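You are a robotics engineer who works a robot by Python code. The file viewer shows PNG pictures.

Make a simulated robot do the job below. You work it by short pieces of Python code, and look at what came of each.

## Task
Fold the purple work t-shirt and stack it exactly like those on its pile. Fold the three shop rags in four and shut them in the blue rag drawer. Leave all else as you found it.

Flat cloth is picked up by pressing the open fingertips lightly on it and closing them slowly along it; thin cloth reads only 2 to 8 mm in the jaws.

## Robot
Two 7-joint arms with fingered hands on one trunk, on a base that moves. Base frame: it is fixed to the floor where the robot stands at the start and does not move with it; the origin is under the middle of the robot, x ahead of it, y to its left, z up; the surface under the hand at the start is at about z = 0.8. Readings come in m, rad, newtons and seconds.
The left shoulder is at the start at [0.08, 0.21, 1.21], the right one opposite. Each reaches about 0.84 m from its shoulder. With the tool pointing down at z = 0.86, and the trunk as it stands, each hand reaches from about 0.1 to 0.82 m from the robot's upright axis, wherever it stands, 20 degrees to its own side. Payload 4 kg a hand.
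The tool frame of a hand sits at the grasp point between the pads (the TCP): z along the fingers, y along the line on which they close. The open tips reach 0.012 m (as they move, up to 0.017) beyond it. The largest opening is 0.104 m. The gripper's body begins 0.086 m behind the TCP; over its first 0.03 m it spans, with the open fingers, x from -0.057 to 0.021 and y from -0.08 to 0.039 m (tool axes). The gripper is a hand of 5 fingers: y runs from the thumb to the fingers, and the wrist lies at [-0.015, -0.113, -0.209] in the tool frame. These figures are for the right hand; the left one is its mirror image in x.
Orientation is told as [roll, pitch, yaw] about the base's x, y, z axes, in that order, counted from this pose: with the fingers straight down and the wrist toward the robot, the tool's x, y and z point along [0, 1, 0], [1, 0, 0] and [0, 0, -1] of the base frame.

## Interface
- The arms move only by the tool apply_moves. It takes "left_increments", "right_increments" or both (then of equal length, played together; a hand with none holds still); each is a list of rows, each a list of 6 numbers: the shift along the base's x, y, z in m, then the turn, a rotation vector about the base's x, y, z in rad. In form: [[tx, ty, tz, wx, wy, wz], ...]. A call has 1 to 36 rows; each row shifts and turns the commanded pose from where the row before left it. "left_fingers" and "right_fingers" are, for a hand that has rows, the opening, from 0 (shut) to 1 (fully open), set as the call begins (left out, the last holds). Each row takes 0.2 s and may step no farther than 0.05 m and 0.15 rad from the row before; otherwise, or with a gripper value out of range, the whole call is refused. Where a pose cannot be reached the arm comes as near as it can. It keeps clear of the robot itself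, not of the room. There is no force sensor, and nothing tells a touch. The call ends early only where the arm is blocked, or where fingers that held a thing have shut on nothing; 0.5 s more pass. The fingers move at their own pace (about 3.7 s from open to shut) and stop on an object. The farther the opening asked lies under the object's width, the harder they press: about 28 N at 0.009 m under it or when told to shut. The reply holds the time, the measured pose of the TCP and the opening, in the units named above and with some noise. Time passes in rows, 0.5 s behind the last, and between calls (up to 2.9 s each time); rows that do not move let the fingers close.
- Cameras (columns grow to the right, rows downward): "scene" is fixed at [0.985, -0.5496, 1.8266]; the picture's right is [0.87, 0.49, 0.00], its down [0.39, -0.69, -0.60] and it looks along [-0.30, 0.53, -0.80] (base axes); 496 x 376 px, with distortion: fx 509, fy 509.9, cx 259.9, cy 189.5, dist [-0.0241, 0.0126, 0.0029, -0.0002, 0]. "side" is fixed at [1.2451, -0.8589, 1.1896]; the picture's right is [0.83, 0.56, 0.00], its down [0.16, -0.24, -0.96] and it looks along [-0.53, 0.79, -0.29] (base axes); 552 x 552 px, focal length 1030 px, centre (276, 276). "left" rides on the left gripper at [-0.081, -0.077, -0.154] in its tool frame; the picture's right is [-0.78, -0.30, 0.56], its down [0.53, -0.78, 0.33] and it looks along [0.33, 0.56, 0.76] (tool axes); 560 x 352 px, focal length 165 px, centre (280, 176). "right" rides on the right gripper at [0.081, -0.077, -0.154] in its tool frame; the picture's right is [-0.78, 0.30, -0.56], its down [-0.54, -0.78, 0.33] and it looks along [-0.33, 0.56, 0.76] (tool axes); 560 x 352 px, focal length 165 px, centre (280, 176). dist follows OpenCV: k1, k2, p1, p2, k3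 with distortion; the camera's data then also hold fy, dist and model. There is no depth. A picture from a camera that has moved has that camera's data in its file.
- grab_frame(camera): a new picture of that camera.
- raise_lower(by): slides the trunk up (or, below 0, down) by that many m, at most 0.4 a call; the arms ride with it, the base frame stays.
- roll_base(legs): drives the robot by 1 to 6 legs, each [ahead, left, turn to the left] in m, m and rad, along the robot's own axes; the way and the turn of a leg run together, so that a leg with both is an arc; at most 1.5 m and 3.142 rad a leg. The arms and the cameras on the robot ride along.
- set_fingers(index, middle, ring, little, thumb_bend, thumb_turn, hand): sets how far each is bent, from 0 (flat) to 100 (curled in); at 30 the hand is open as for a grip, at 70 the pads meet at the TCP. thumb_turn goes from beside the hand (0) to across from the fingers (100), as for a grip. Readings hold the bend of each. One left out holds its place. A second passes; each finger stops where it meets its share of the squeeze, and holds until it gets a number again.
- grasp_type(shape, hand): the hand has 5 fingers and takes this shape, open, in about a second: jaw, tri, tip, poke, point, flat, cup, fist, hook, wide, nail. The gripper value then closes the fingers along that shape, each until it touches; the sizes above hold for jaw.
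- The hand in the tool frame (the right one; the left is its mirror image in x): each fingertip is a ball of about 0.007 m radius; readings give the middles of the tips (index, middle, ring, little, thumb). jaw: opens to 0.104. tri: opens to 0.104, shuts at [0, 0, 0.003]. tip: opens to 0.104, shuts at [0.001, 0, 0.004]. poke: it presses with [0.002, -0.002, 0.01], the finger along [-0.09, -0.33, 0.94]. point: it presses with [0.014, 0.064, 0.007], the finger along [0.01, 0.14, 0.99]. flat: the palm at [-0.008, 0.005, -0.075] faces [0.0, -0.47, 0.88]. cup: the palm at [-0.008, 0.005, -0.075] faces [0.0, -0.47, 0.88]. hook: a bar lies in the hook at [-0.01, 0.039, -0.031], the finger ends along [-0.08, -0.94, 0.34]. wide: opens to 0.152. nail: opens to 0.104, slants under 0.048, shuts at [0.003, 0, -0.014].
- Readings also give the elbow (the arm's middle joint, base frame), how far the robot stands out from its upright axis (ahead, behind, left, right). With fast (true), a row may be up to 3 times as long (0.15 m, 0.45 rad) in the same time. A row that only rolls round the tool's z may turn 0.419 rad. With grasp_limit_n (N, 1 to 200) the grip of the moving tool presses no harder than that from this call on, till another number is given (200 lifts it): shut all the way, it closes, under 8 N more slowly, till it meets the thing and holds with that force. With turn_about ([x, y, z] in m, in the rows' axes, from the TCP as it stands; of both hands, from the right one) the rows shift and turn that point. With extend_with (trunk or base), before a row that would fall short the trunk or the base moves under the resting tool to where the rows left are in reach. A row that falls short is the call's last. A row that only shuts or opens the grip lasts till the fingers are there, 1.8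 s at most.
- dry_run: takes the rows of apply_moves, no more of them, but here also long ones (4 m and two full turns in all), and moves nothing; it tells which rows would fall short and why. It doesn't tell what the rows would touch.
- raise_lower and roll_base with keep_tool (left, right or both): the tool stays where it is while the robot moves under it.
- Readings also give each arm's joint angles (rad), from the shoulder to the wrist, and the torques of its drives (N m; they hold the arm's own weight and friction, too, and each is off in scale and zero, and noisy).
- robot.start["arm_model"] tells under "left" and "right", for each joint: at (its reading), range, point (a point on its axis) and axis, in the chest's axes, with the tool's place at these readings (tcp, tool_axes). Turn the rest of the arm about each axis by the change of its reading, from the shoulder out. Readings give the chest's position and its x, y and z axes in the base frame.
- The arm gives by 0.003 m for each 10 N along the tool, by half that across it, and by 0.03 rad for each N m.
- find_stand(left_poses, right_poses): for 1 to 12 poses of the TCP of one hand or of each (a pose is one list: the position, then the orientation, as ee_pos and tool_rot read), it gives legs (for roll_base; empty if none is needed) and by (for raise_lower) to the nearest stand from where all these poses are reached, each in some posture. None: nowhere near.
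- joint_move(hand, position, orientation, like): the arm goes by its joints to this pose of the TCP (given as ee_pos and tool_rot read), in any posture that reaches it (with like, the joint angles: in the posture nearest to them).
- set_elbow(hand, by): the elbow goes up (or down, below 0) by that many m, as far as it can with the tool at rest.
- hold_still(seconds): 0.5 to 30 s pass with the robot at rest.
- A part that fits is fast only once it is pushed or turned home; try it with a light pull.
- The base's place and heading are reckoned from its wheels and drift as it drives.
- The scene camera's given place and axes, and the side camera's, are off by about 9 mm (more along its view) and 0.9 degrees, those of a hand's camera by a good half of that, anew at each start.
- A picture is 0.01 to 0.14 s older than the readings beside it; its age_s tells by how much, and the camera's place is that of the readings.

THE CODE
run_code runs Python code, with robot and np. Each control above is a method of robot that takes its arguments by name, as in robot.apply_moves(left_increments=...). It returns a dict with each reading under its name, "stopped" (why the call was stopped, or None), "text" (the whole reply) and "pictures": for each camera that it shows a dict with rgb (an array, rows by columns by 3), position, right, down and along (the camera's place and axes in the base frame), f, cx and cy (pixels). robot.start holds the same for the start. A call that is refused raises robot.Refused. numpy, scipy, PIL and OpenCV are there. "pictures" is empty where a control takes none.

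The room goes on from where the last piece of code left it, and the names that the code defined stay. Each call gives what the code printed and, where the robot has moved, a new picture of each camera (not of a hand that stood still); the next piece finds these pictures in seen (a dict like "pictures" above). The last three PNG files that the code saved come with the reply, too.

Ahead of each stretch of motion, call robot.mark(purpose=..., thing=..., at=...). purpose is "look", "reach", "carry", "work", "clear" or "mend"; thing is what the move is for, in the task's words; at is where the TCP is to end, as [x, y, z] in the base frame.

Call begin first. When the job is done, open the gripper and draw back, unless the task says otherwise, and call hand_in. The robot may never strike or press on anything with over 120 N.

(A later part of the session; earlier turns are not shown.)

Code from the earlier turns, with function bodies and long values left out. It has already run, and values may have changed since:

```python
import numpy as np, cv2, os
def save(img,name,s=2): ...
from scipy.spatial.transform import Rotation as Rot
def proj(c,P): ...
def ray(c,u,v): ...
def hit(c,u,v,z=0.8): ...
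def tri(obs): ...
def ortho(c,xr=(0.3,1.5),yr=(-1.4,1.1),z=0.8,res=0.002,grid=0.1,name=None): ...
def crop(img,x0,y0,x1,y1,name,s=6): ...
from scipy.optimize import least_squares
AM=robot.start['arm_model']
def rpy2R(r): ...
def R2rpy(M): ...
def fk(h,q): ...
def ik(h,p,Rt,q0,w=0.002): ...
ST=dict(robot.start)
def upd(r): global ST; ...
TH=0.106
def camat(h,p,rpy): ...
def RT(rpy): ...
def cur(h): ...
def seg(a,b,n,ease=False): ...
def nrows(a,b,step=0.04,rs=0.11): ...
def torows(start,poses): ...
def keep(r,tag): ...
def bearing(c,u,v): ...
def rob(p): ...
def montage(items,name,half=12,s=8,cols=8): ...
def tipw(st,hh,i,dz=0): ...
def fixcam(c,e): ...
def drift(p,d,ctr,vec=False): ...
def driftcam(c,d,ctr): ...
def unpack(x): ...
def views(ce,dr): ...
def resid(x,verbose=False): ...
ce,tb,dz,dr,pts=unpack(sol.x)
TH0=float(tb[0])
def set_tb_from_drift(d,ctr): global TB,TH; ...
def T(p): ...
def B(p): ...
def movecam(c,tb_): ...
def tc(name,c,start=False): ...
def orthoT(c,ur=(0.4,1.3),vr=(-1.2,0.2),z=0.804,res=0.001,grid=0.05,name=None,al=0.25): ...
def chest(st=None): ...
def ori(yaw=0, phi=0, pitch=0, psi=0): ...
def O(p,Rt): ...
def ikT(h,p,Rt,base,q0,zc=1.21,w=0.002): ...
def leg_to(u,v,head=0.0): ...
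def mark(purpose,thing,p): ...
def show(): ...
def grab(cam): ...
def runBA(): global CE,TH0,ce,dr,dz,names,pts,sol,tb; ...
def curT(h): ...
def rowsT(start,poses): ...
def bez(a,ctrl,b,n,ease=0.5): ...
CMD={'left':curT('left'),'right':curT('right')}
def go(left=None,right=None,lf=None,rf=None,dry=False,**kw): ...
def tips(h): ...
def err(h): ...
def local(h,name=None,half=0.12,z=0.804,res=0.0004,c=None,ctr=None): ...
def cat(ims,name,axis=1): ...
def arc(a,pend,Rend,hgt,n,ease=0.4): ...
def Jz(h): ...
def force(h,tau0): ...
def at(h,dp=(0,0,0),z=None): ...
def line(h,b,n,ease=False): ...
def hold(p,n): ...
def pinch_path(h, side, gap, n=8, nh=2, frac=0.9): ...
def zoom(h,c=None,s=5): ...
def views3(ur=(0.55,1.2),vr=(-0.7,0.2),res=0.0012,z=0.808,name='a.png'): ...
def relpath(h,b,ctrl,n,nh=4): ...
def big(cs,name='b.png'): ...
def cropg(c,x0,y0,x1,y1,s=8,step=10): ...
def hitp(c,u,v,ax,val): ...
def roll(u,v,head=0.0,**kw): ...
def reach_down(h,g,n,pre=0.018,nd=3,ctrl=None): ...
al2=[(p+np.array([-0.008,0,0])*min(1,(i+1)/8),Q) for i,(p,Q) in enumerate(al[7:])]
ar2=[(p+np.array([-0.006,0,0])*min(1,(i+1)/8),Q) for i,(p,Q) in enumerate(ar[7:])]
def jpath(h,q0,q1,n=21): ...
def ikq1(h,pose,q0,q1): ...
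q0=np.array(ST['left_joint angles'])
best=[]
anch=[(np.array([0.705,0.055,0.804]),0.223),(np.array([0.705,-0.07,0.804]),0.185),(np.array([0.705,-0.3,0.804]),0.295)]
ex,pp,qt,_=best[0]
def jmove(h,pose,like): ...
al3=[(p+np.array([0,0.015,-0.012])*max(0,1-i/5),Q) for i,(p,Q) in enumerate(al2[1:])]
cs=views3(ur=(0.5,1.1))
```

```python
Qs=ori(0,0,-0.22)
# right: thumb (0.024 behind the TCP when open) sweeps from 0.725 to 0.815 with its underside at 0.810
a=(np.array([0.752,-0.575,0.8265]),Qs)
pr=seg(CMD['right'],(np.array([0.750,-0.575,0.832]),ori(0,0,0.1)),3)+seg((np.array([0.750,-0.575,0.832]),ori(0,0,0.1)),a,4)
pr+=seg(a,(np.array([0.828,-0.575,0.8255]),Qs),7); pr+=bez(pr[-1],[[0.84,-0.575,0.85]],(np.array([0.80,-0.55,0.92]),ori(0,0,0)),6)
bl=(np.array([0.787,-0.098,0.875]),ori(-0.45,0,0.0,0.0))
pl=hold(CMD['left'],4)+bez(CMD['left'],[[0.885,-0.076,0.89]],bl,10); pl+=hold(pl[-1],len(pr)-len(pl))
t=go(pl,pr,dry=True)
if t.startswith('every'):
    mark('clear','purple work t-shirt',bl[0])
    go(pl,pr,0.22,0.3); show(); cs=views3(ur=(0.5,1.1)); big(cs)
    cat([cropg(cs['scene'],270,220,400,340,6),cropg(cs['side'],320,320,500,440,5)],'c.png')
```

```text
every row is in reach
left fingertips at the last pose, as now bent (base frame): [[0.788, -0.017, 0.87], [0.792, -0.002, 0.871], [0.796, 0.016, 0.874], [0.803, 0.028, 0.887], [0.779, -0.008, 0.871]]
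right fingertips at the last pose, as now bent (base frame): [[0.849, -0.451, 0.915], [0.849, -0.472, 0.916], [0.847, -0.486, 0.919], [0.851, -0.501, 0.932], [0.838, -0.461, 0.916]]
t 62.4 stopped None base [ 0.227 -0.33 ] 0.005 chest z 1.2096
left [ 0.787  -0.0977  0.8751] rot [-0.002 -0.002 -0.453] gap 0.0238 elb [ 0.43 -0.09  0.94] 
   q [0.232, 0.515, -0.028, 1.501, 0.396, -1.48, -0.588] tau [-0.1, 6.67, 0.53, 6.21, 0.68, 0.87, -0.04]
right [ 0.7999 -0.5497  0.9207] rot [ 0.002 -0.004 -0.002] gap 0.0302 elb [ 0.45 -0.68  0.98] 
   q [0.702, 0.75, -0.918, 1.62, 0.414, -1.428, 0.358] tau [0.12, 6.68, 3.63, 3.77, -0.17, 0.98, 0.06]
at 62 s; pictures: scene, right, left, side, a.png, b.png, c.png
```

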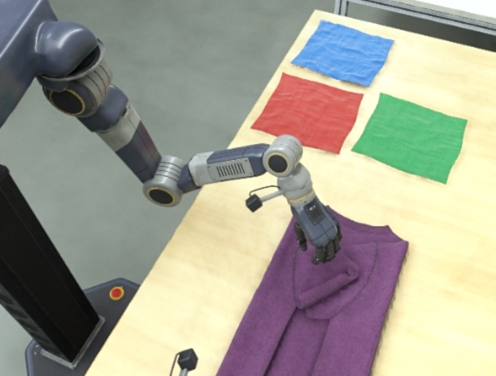

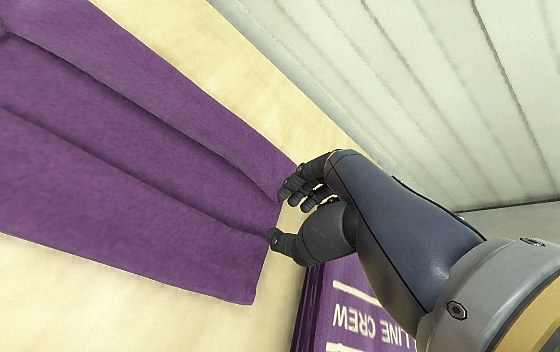

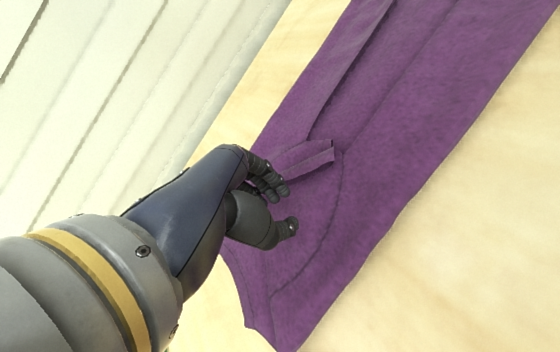

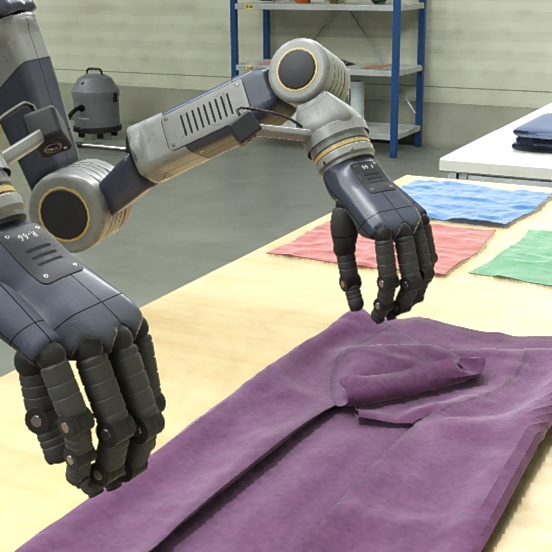

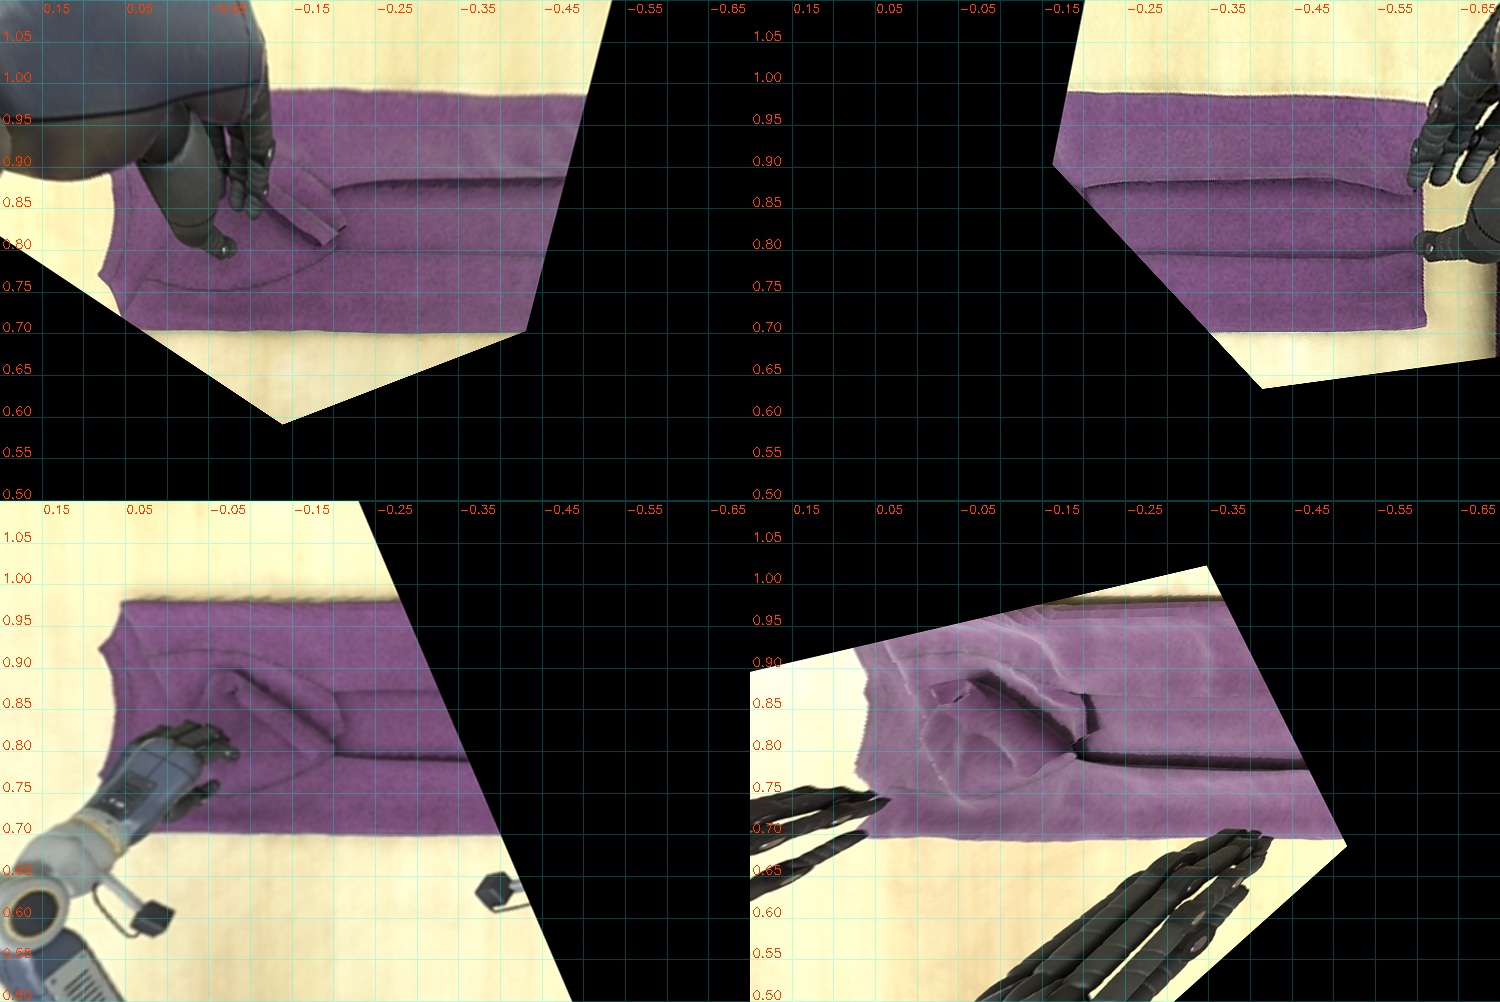

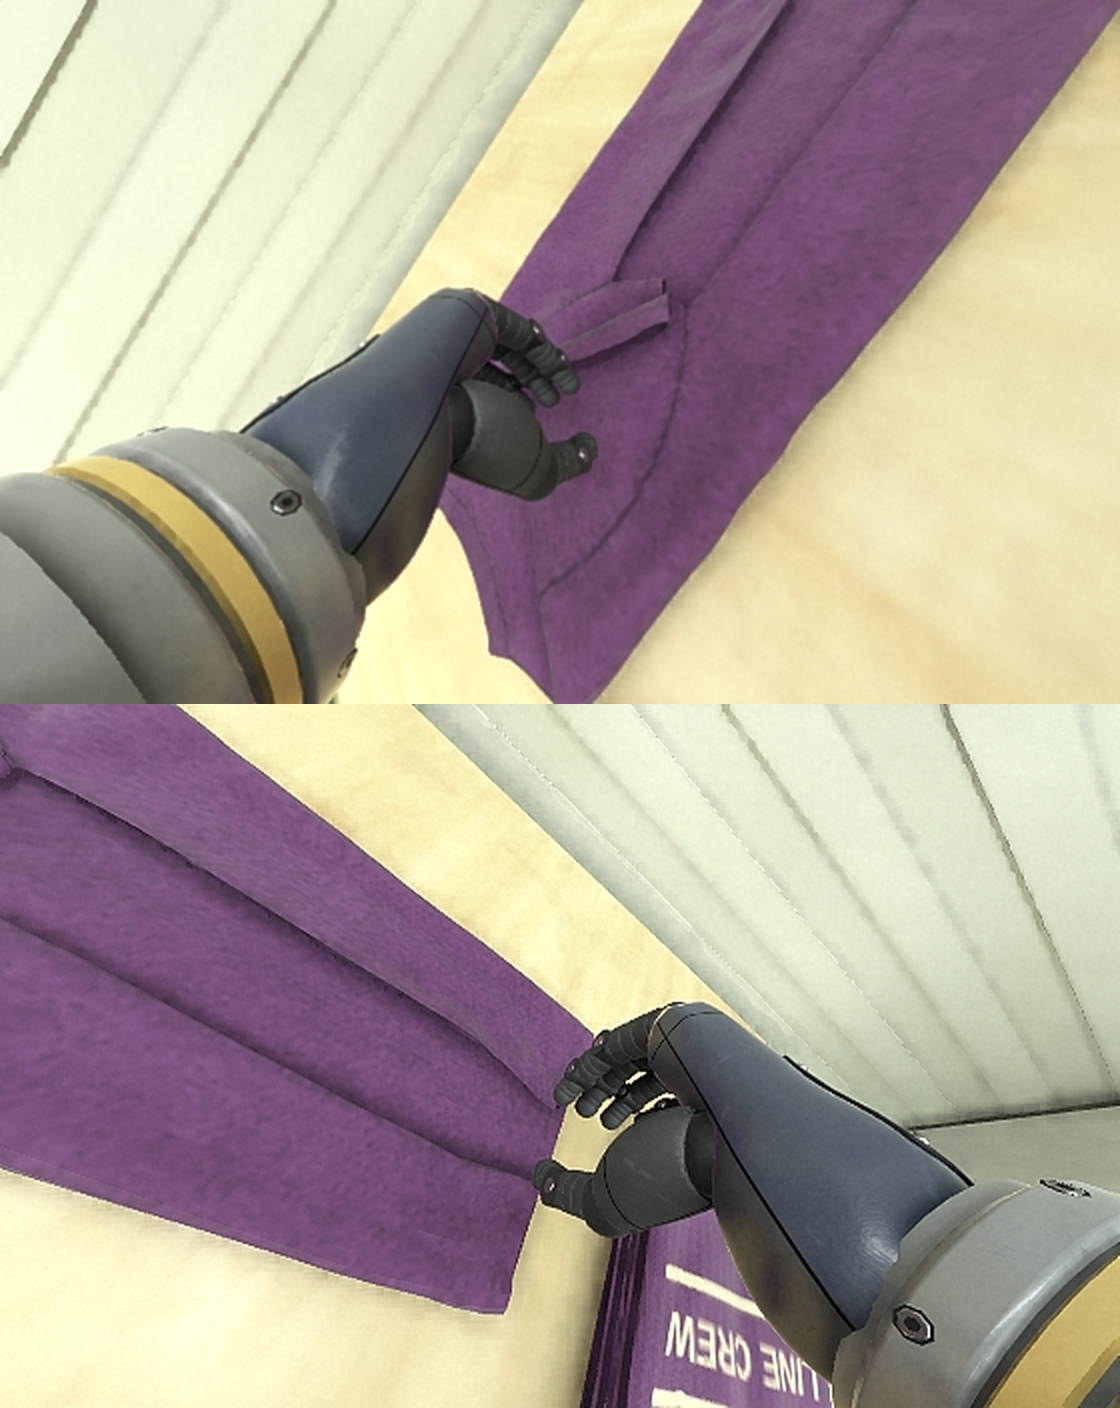

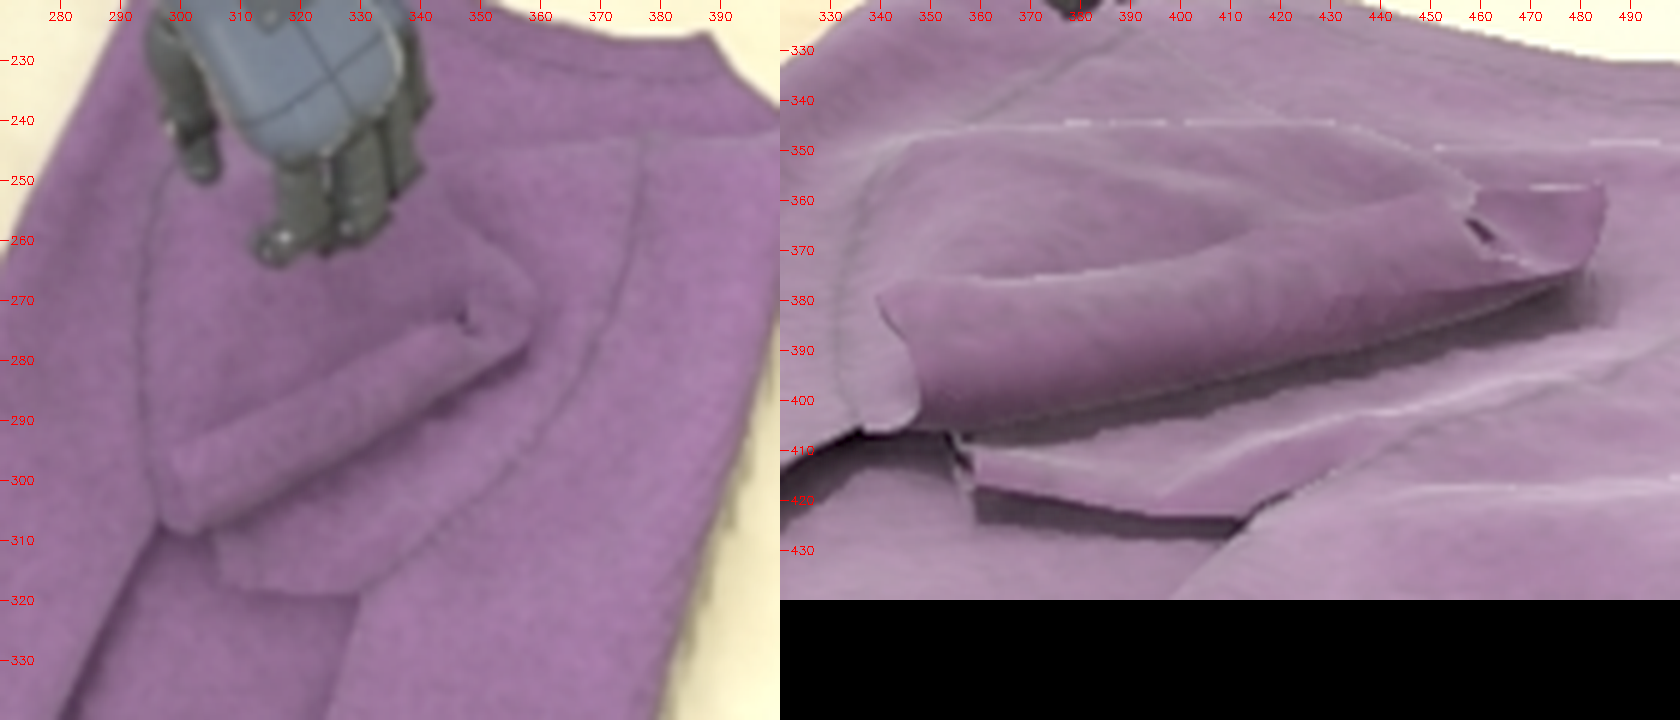

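```python
Qs=ori(-0.45,0,0,0.0); Qs=Rot.from_rotvec(0.15*np.array([np.sin(0.45),np.cos(0.45),0])).as_matrix()@Qs
print(Qs[:,1],Qs[:,2])
a=(np.array([0.795,-0.112,0.8335]),Qs); b=(np.array([0.885,-0.155,0.8305]),Qs)
pl=seg(CMD['left'],a,4,True)+seg(a,b,8); pl+=bez(b,[[0.90,-0.16,0.87]],(np.array([0.80,-0.17,0.93]),ori(0.0)),7)
t=go(pl,None,dry=True)
if t.startswith('every'):
    mark('work','purple work t-shirt',b[0])
    go(pl,None); show(); cs=views3(ur=(0.5,1.1))
    cat([cropg(cs['scene'],270,220,400,340,6),cropg(cs['side'],320,320,500,440,5)],'c.png')
```

```text
[ 0.89033605 -0.43008134 -0.14943813] [-0.13456113  0.06500044 -0.98877108]
every row is in reach
left fingertips at the last pose, as now bent (base frame): [[0.825, -0.085, 0.926], [0.824, -0.068, 0.926], [0.823, -0.051, 0.93], [0.823, -0.036, 0.942], [0.787, -0.083, 0.927]]
t 66.7 stopped None base [ 0.227 -0.33 ] 0.005 chest z 1.2096
left [ 0.7997 -0.1698  0.9303] rot [0.002 0.003 0.001] gap 0.0238 elb [ 0.45 -0.12  0.95] 
   q [-0.024, 0.588, -0.101, 1.613, -0.019, -1.557, 0.119] tau [-0.64, 6.9, 0.28, 5.98, -0.23, 1.11, 0.04]
right [ 0.7997 -0.5499  0.9204] rot [ 0.002 -0.004 -0.002] gap 0.0302 elb [ 0.45 -0.68  0.98] 
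   q [0.702, 0.749, -0.918, 1.62, 0.414, -1.428, 0.358] tau [0.05, 7.12, 3.64, 3.89, -0.22, 0.9, 0.09]
at 67 s; pictures: scene, left, side, a.png, c.png
```

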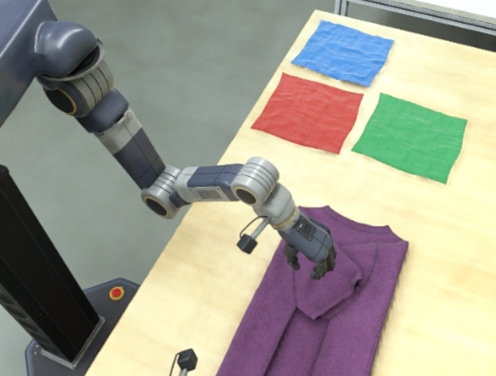

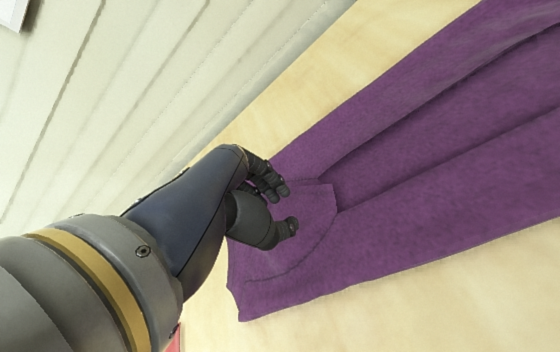

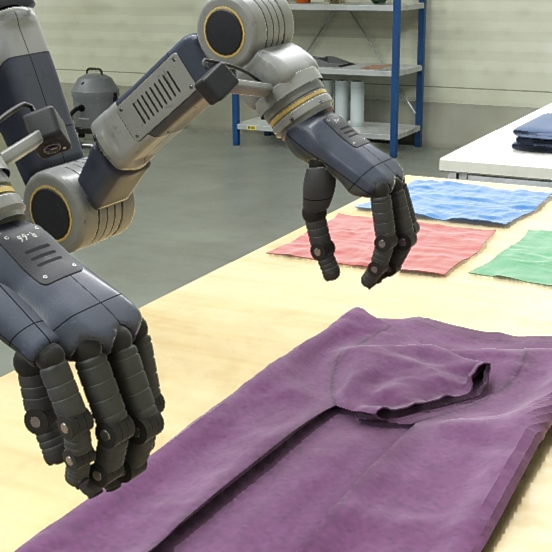

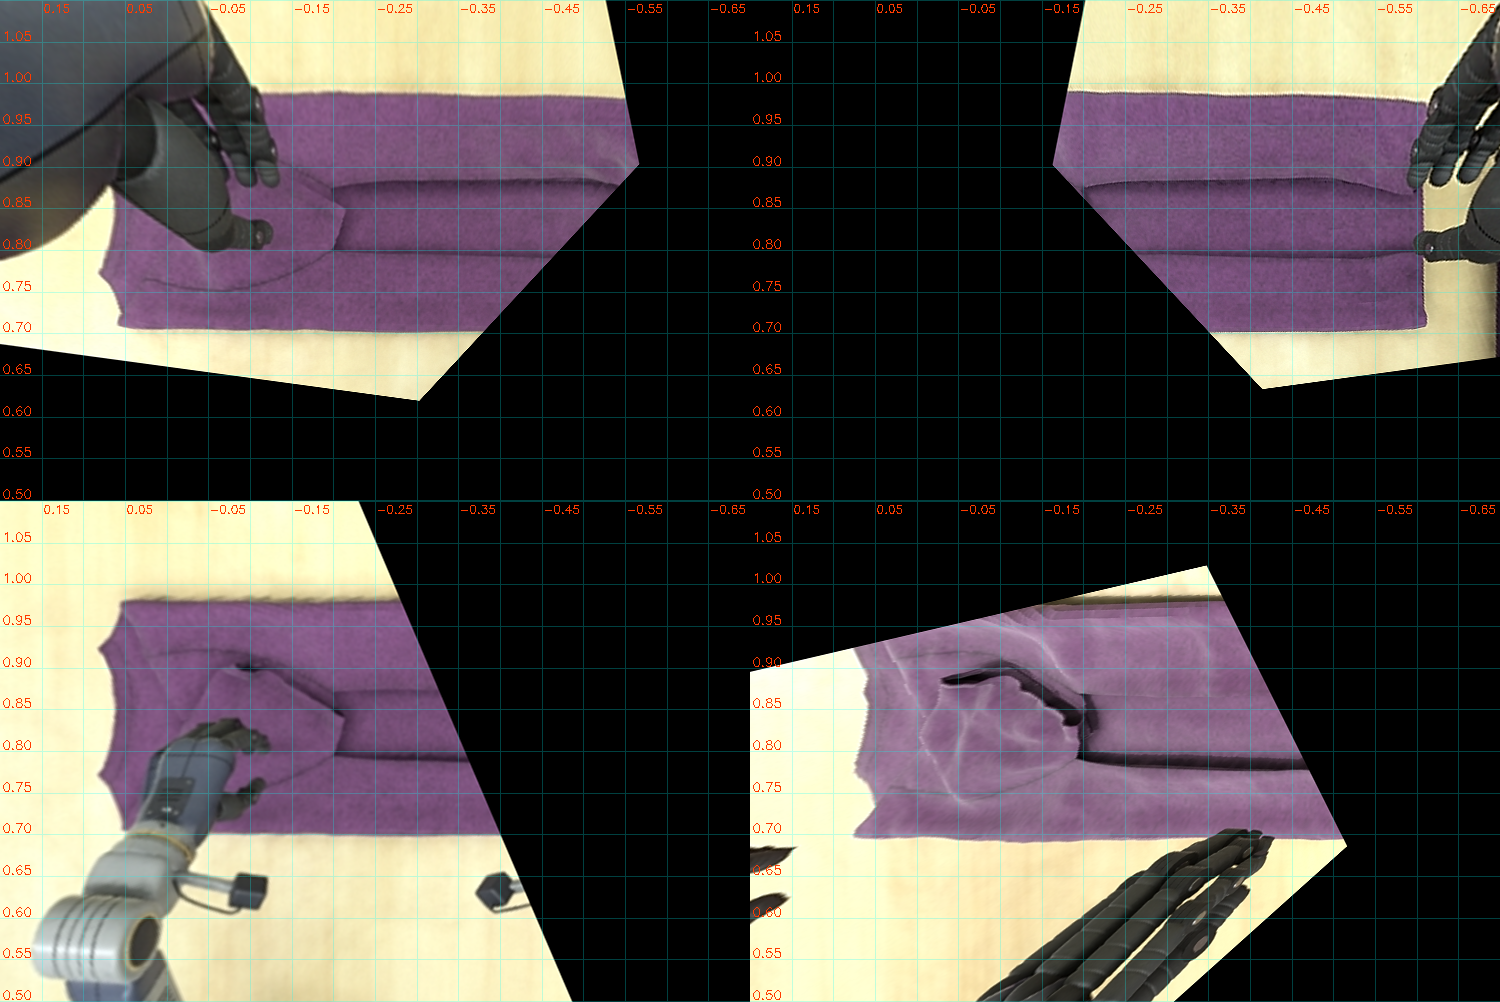

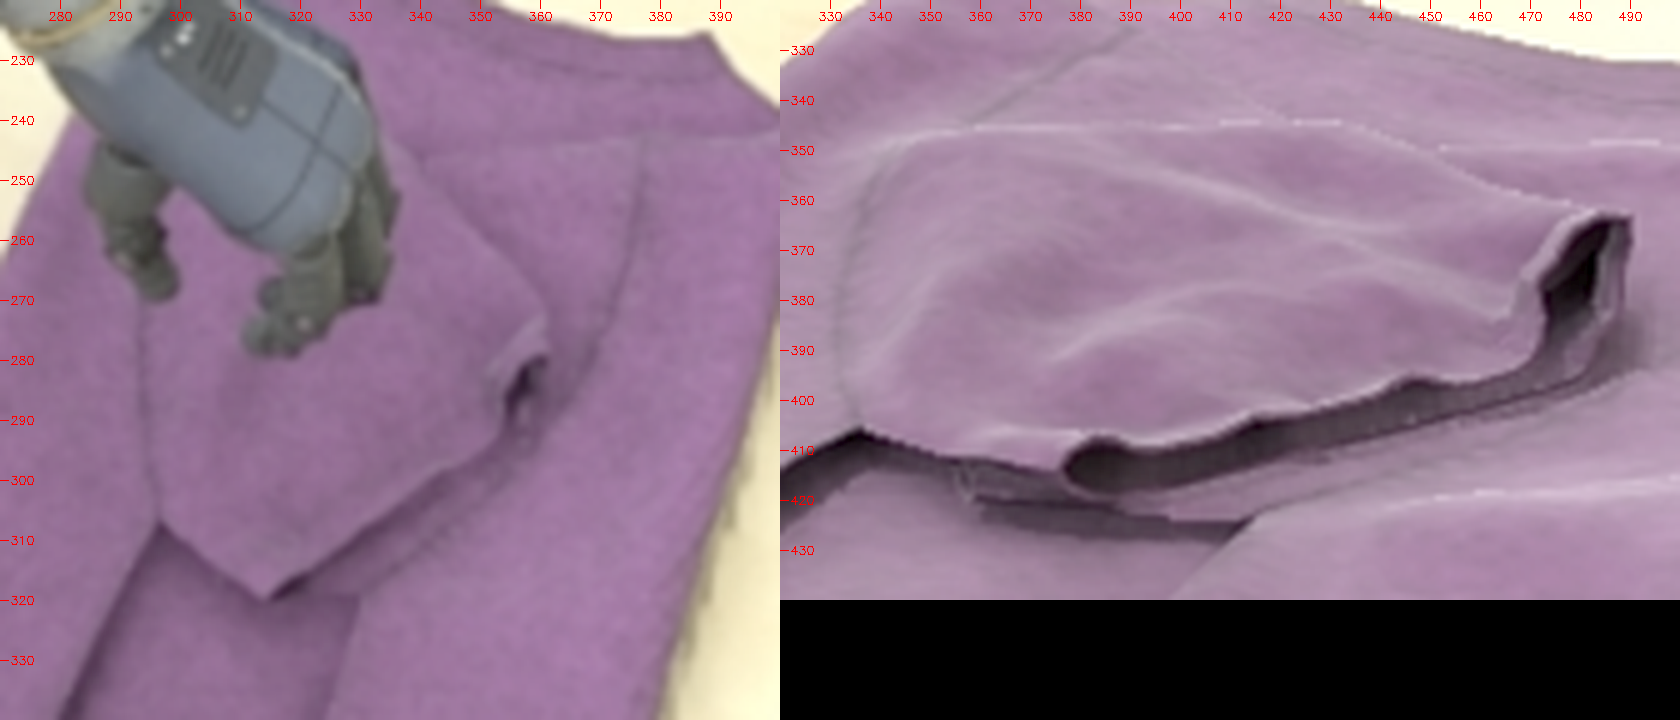

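```python
def baseT():
    bb=ST['robot x, y, heading']; p=T([bb[0],bb[1],0]); return np.array([p[0],p[1],bb[2]-TH])
def emu(poses,base):
    b0=baseT(); Rz=Rot.from_euler('z',b0[2]-base[2]).as_matrix()
    return [(Rz@(np.array(p)-[base[0],base[1],0])+[b0[0],b0[1],0],Rz@Q) for p,Q in poses]
def rx(a,Q): return Rot.from_euler('x',a).as_matrix()@Q
def P(u,v,z,Q): return (np.array([u,v,z],float),Q)
def dense(start,poses,step=0.05,rs=0.15):
    out=[];a=start
    for b in poses: out+=seg(a,b,nrows(a,b,step,rs)); a=b
    return out
def test(seqL,seqR,k=2):
    L_=[];R_=[];a,b=CMD['left'],CMD['right']
    for pL,pR in zip(seqL,seqR):
        L_+=seg(a,pL,k); R_+=seg(b,pR,k); a,b=pL,pR
    t=robot.dry_run(left_increments=rowsT(CMD['left'],L_),right_increments=rowsT(CMD['right'],R_))['text']
    return ' | '.join(l for l in t.split('\n') if 'fingertips' not in l)
for ub,vb,hd,yl,yr in [(0.34,-0.62,0.78,1.2,1.45),(0.34,-0.66,0.78,1.2,1.45),(0.36,-0.62,0.6,1.2,1.45),(0.36,-0.66,0.6,1.3,1.45),(0.33,-0.66,0.9,1.3,1.5),(0.33,-0.7,0.9,1.4,1.55)]:
    A=(ub,vb,hd); B_=(ub,vb+0.30,hd); QL,QR=ori(yl),ori(yr)
    sq={}
    for h,u,Q in(('left',0.73,QL),('right',0.95,QR)):
        sq[h]=emu([P(u,-0.58,0.87,Q),P(u,-0.58,0.815,Q),P(u,-0.43,1.0,Q)],A)+emu([P(u,0.005,0.84,rx(-0.2,Q)),P(u,0.07,0.835,rx(0.2,Q)),P(u,0.025,0.815,Q),P(u,-0.05,1.17,Q)],B_)
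    print(A,yl,yr,test(sq['left'],sq['right']))
```

```text
(0.34, -0.62, 0.78) 1.2 1.45 every row is in reach
(0.34, -0.66, 0.78) 1.2 1.45 every row is in reach
(0.36, -0.62, 0.6) 1.2 1.45 every row is in reach
(0.36, -0.66, 0.6) 1.3 1.45 right hand would fall short: row 8, 10 (row 8: joint 4 at its end (1 is at the shoulder); short by 0.004 m and 0.0 rad; another posture of the arm reaches the last pose; with extend_with the robot looks for a place from which the rows are in reach)
(0.33, -0.66, 0.9) 1.3 1.5 every row is in reach
(0.33, -0.7, 0.9) 1.4 1.55 every row is in reach
at 67 s; pictures: scene, side
```

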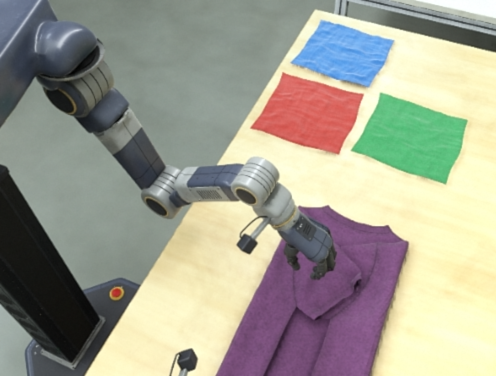

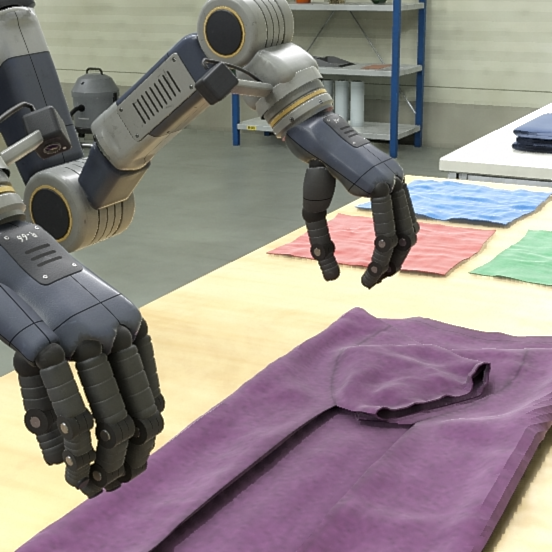

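```python
QL,QR=ori(1.3),ori(1.5)
mark('reach','purple work t-shirt',[0.73,-0.58,0.86])
roll(0.34,-0.66,0.8); show()
pl=bez(CMD['left'],[[0.70,-0.5,0.94]],P(0.728,-0.58,0.865,QL),14); pr=bez(CMD['right'],[[0.95,-0.56,0.93]],P(0.952,-0.58,0.865,QR),14)
t=go(pl,pr,dry=True)
if t.startswith('every'):
    go(pl,pr,0.32,0.32); show(); cat([local('left',z=0.808),local('right',z=0.808)],'a.png')
```

```text
t 69.2 stopped None base [ 0.332 -0.65 ] 0.803 chest z 1.2096
left [ 0.6187 -0.1249  0.93  ] rot [0.    0.002 0.797] gap 0.0238 elb [ 0.34 -0.34  0.95] 
   q [-0.024, 0.586, -0.101, 1.613, -0.021, -1.555, 0.119] tau [-0.59, 7.66, 0.16, 5.54, -0.18, 0.94, 0.02]
right [ 0.89   -0.3909  0.9208] rot [ 0.002 -0.003  0.795] gap 0.0302 elb [ 0.73 -0.73  0.98] 
   q [0.702, 0.749, -0.918, 1.621, 0.414, -1.428, 0.358] tau [0.51, 6.85, 4.04, 3.85, -0.17, 0.95, 0.05]
every row is in reach
left fingertips at the last pose, as now bent (base frame): [[0.785, -0.48, 0.861], [0.769, -0.476, 0.861], [0.752, -0.473, 0.865], [0.738, -0.468, 0.877], [0.773, -0.516, 0.862]]
right fingertips at the last pose, as now bent (base frame): [[0.993, -0.452, 0.861], [1.01, -0.451, 0.861], [1.027, -0.45, 0.865], [1.04, -0.448, 0.877], [1.0, -0.498, 0.862]]
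t 73.0 stopped None base [ 0.333 -0.65 ] 0.803 chest z 1.2098
left [ 0.7292 -0.5813  0.865 ] rot [0.007 0.002 1.298] gap 0.0335 elb [ 0.44 -0.52  1.  ] 
   q [-1.171, 0.883, -0.29, 0.887, -0.421, -1.908, 1.726] tau [0.37, 9.0, 0.35, 6.15, -1.1, -0.25, -0.08]
right [ 0.9527 -0.5811  0.8641] rot [0.002 0.003 1.499] gap 0.0317 elb [ 0.71 -0.83  0.98] 
   q [1.215, 0.724, -0.841, 1.361, 1.087, -1.504, -0.991] tau [-0.16, 7.08, 3.55, 4.5, 0.45, 0.58, 0.11]
at 73 s; pictures: scene, right, left, side, a.png
```

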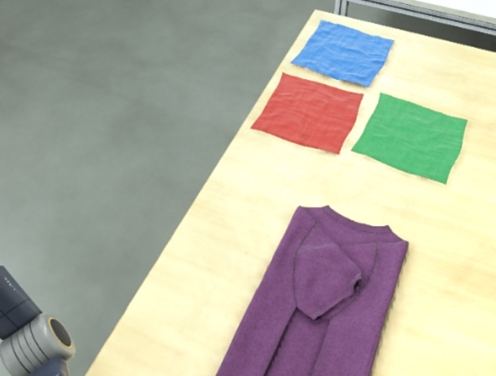

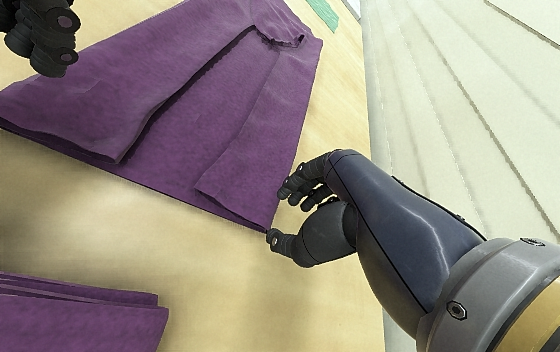

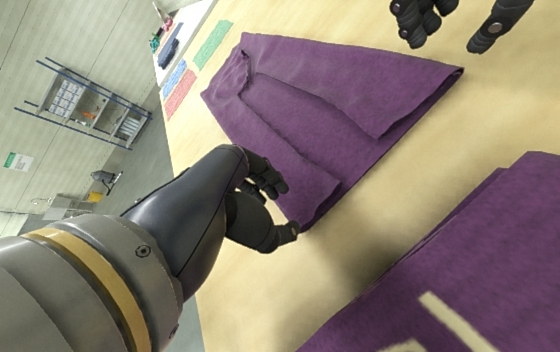

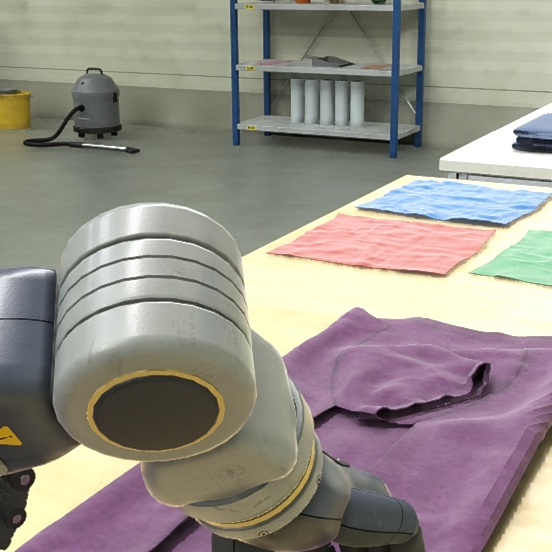

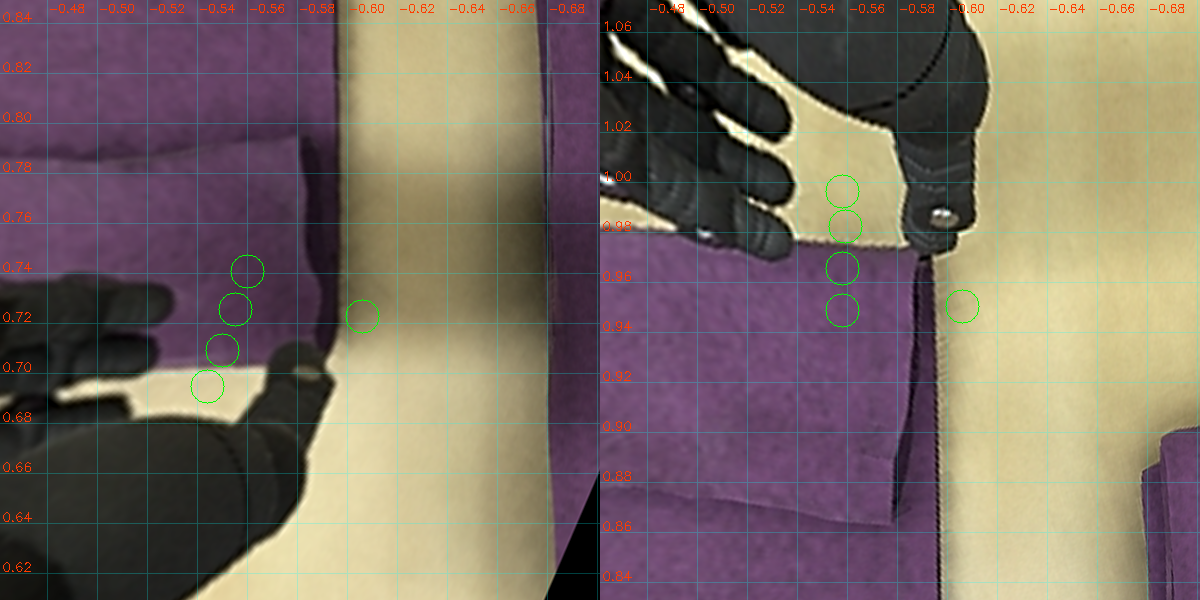

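```python
TBL=dict(front=0.4547,far=1.2505,right=-1.1095,left=0.8825); ZT=0.8002
def edge_pts(c,kind,lo,hi,n=25,w=0.03):
    # sample the table's edge (wood to not-wood) along normals, in the table frame
    img=np.asarray(c['rgb']).astype(np.float32); yel=(img[...,0]+img[...,1])/2-img[...,2]; out=[]
    for t in np.linspace(lo,hi,n):
        s=np.linspace(-w,w,121); sg={'front':-1,'far':1,'right':-1,'left':1}[kind]; e=TBL[kind]+sg*s
        Pn=np.stack([e,np.full_like(s,t),np.full_like(s,ZT)],-1) if kind in('front','far') else np.stack([np.full_like(s,t),e,np.full_like(s,ZT)],-1)
        uv=proj(c,Pn).astype(np.float32)
        if uv.min()<2 or uv[:,0].max()>img.shape[1]-2 or uv[:,1].max()>img.shape[0]-2: continue
        y=cv2.remap(yel,uv[None,:,0]-0.5,uv[None,:,1]-0.5,cv2.INTER_LINEAR)[0]; rr=cv2.remap(img[...,0],uv[None,:,0]-0.5,uv[None,:,1]-0.5,cv2.INTER_LINEAR)[0]
        a,b=y[:12].mean(),y[-12:].mean()
        if a<35 or b>22 or y[:12].std()>8 or rr[:12].mean()<150 or rr[-12:].mean()<55: continue
        i=np.argmax(y<(a+b)/2); out.append((t,sg*s[i],uv[i]))
    return out
def reloc(cs,points=(),edges=(('front',-1.1,0.88),('far',-1.1,0.88)),apply=True,sig=(0.015,0.015,0.02)):
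    global TB,TH
    E=[]
    for k in('left','right'):
        if k in cs:
            for kind,lo,hi in edges:
                for t,d,uv in edge_pts(cs[k],kind,lo,hi,n=60): E.append((k,kind,uv))
    ctr=baseT()[:2]
    def mv(x):
        Rz=Rot.from_euler('z',x[2]).as_matrix(); o=np.r_[ctr,0]-Rz@np.r_[ctr,0]; return [o[0]+x[0],o[1]+x[1],x[2]]
    def f(x,vb=False):
        V={k:movecam(cs[k],mv(x)) for k in('left','right') if k in cs}; r=list(x/np.array(sig)); re=[]
        for k,kind,uv in E:
            a=([TBL[kind],0,ZT],[0,1,0]) if kind in('front','far') else ([0,TBL[kind],ZT],[1,0,0]); c=V[k]
            n=np.cross(np.array(a[0])-c['position'],a[1]); n/=np.linalg.norm(n); d=ray(c,*uv); re.append(n@d*c['f']/(d@c['along']))
        rp=[proj(V[k],np.array(p))-[u,v] for k,p,u,v in points]
        if vb: print('edges',len(re),np.round(np.std(re),2) if re else None,{(k,kd):(sum(1 for e in E if e[:2]==(k,kd)),round(float(np.mean([x for x,e in zip(re,E) if e[:2]==(k,kd)])),2)) for k,kd in set(e[:2] for e in E)},'pts',[x.round(1) for x in rp])
        return np.r_[r,np.array(re)/2.0,np.concatenate(rp)/0.8 if rp else []]
    s=least_squares(f,np.zeros(3),loss='soft_l1'); f(s.x,True); print('shift',s.x.round(4))
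    if apply:
        m=mv(s.x); Rz=Rot.from_euler('z',m[2]).as_matrix()
        for h in CMD: CMD[h]=(Rz@CMD[h][0]+[m[0],m[1],0],Rz@CMD[h][1])
        o=Rz@np.r_[TB[:2],0]; TB=np.array([o[0]+m[0],o[1]+m[1],TB[2]+m[2]]); TH=-TB[2]
    return s.x
def allc(): return {k:tc(k,grab(k)) for k in('left','right','scene','side')}
cs=allc()
LM={n:Rot.from_euler('z',-TH0).as_matrix()@pts[n] for n in pts}
montage([(n+k,cs[k],*proj(cs[k],LM[n])) for k,n in [('left','pa'),('left','pc'),('left','r1'),('left','r3'),('left','g2'),('left','g1'),('right','g2')]],'b.png',half=16,s=7,cols=7)
print([ (n,proj(cs['left'],LM[n]).round(1)) for n in('pa','r1','r3','g2','g1')])
reloc(cs,apply=False)
```

```text
[('pa', array([442.5, 319.3])), ('r1', array([168.7, 121.3])), ('r3', array([199.2,  76.3])), ('g2', array([236.6,  20.6])), ('g1', array([201.5,  70.5]))]
edges 49 0.28 {('left', 'front'): (19, 0.17), ('right', 'far'): (30, -0.15)} pts []
shift [-0.0035  0.     -0.0138]
at 73 s; pictures: b.png
```

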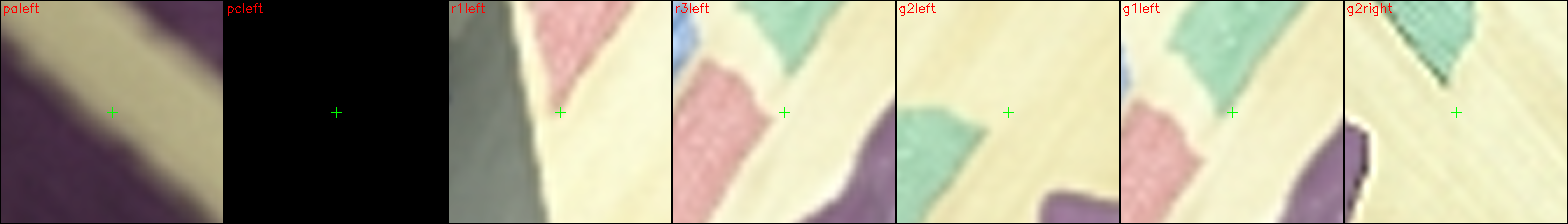

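```python
cat([cropg(cs['left'],380,260,480,352,7),cropg(cs['left'],420,50,480,110,8)],'a.png')
pl_=[('left',LM['r1'],168.2,120.8),('left',LM['r3'],196.9,77.2),('left',LM['g2'],233.6,23.2),('left',LM['g1'],199.7,70.9)]
reloc(cs,pl_,apply=False)
reloc(cs,pl_+[('left',LM['pa'],418,298)],apply=False)
for z in(0.842,0.846,0.85): print(z,hit(cs['left'],418,298,z).round(3),hit(cs['left'],428,290,z).round(3))
for k,p in [('left',(528,151)),('right',(168,307))]: print([hit(cs[k],*p,z).round(3) for z in(0.84,0.846)])
p,e=tri([(cs['left'],528,151),(cs['right'],168,307)]); print(p,e)
```

```text
edges 49 0.28 {('left', 'front'): (19, 0.14), ('right', 'far'): (30, -0.19)} pts [array([-0.8,  0.6]), array([ 0.3, -0.2]), array([-0.1, -0.8]), array([-0.2,  0.4])]
shift [-0.0035 -0.015  -0.0134]
edges 49 0.61 {('left', 'front'): (19, 0.49), ('right', 'far'): (30, -0.03)} pts [array([-0.7,  0.9]), array([0.6, 0. ]), array([ 0.6, -0.9]), array([0.1, 0.5]), array([ 0.1, -0.2])]
shift [ 0.0021 -0.0113 -0.0071]
0.842 [ 0.765 -0.701  0.842] [ 0.775 -0.701  0.842]
0.846 [ 0.766 -0.701  0.846] [ 0.775 -0.701  0.846]
0.85 [ 0.766 -0.7    0.85 ] [ 0.775 -0.7    0.85 ]
[array([ 0.893, -0.677,  0.84 ]), array([ 0.89 , -0.677,  0.846])]
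[array([ 0.892, -0.678,  0.84 ]), array([ 0.891, -0.677,  0.846])]
[ 0.89132069 -0.6769582   0.84328509] [array([0.9, 0. ]), array([ 0.1, -0.6])]
at 73 s; pictures: a.png
```

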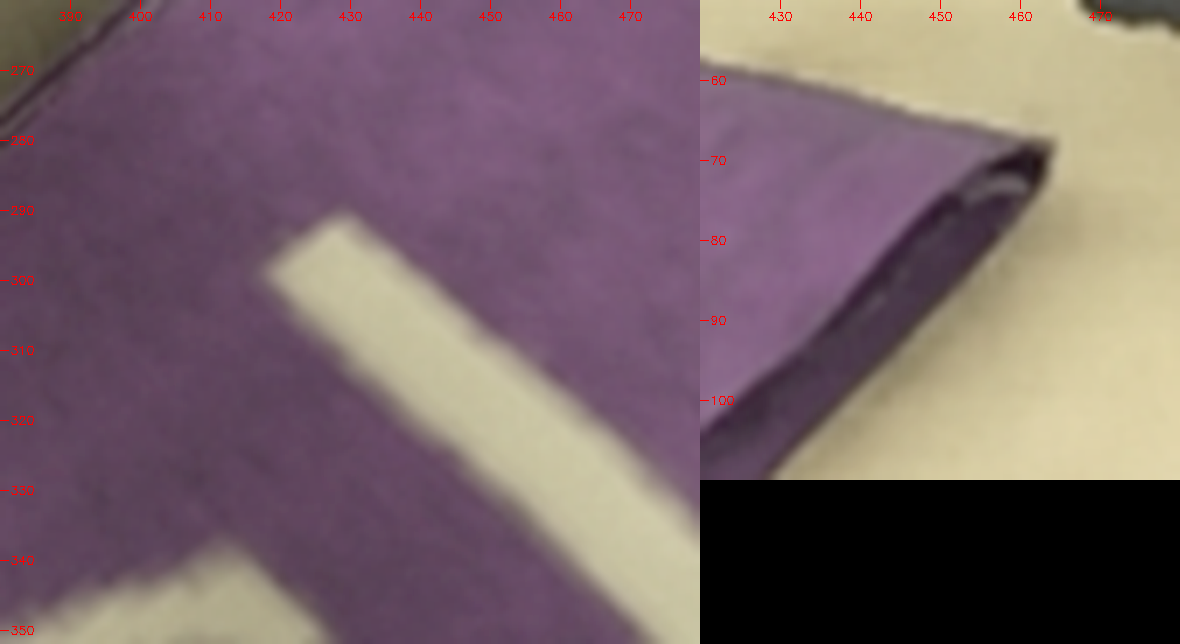

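```python
CMD['left']=(CMD['left'][0],CMD['left'][1])
gl0=np.array([0.731,-0.562,0.813]); gr0=np.array([0.946,-0.560,0.813]); dl=gl0-CMD['left'][0]; dr_=gr0-CMD['right'][0]
reloc(cs,pl_+[('left',LM['pa'],418,298.5)],apply=True)
gL=(CMD['left'][0]+dl,CMD['left'][1]); gR=(CMD['right'][0]+dr_,CMD['right'][1]); print(gL[0],gR[0])
mark('reach','purple work t-shirt',gL[0])
go(reach_down('left',gL,3,ctrl=[]),reach_down('right',gR,3,ctrl=[]))
for h in CMD: print(h,err(h)[0],tips(h).round(4).tolist())
z0=[zoom('left'),zoom('right')]
mark('work','purple work t-shirt',[0.735,0.0,0.84])
go(pinch_path('left',1,0.032,n=6,nh=2),pinch_path('right',1,0.032,n=6,nh=2),0,0); show()
print(ST['left_fingertips'],ST['right_fingertips'])
cat([cat(z0,None),cat([zoom('left'),zoom('right')],None)],'a.png',0)
```

```text
edges 49 0.63 {('left', 'front'): (19, 0.51), ('right', 'far'): (30, -0.02)} pts [array([-0.7,  0.9]), array([0.6, 0. ]), array([ 0.6, -0.9]), array([0.2, 0.6]), array([ 0.1, -0.2])]
shift [ 0.0023 -0.0113 -0.0068]
[ 0.73379116 -0.57595923  0.813     ] [ 0.94878594 -0.57548909  0.813     ]
left [ 1.1 -0.6  2.8] [[0.7463, -0.5556, 0.8112], [0.7313, -0.5507, 0.8113], [0.715, -0.5454, 0.8164], [0.7006, -0.5394, 0.8285], [0.7283, -0.6014, 0.8123]]
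right [ 0.5 -0.4  2.7] [[0.9451, -0.5527, 0.8113], [0.9619, -0.5533, 0.8129], [0.9788, -0.5542, 0.816], [0.993, -0.5533, 0.8271], [0.9466, -0.6011, 0.8134]]
t 76.8 stopped None base [ 0.335 -0.661] 0.796 chest z 1.2098
left [ 0.7394 -0.5623  0.8163] rot [0.    0.    1.293] gap 0.0 elb [ 0.44 -0.51  0.99] 
   q [-1.11, 0.812, -0.288, 0.838, -0.429, -1.766, 1.74] tau [-0.8, 6.64, 0.74, 4.31, -0.05, 0.02, -0.03]
right [ 0.95   -0.5614  0.8158] rot [-0.002  0.002  1.492] gap 0.0 elb [ 0.7  -0.82  0.97] 
   q [1.145, 0.667, -0.89, 1.272, 1.047, -1.356, -1.018] tau [0.08, 5.5, 1.95, 2.86, 0.0, 0.35, 0.05]
[[-0.0067, 0.0028, 0.0042], [0.0107, 0.0029, 0.0043], [0.0288, 0.0005, 0.0], [0.0426, 0.0014, -0.0126], [-0.0006, -0.0135, 0.0039]] [[0.0057, 0.0028, 0.0042], [-0.0117, 0.0029, 0.0037], [-0.0277, -0.0001, -0.0001], [-0.0419, 0.0013, -0.0116], [0.0003, -0.0116, 0.0041]]
at 77 s; pictures: scene, right, left, side, a.png
```

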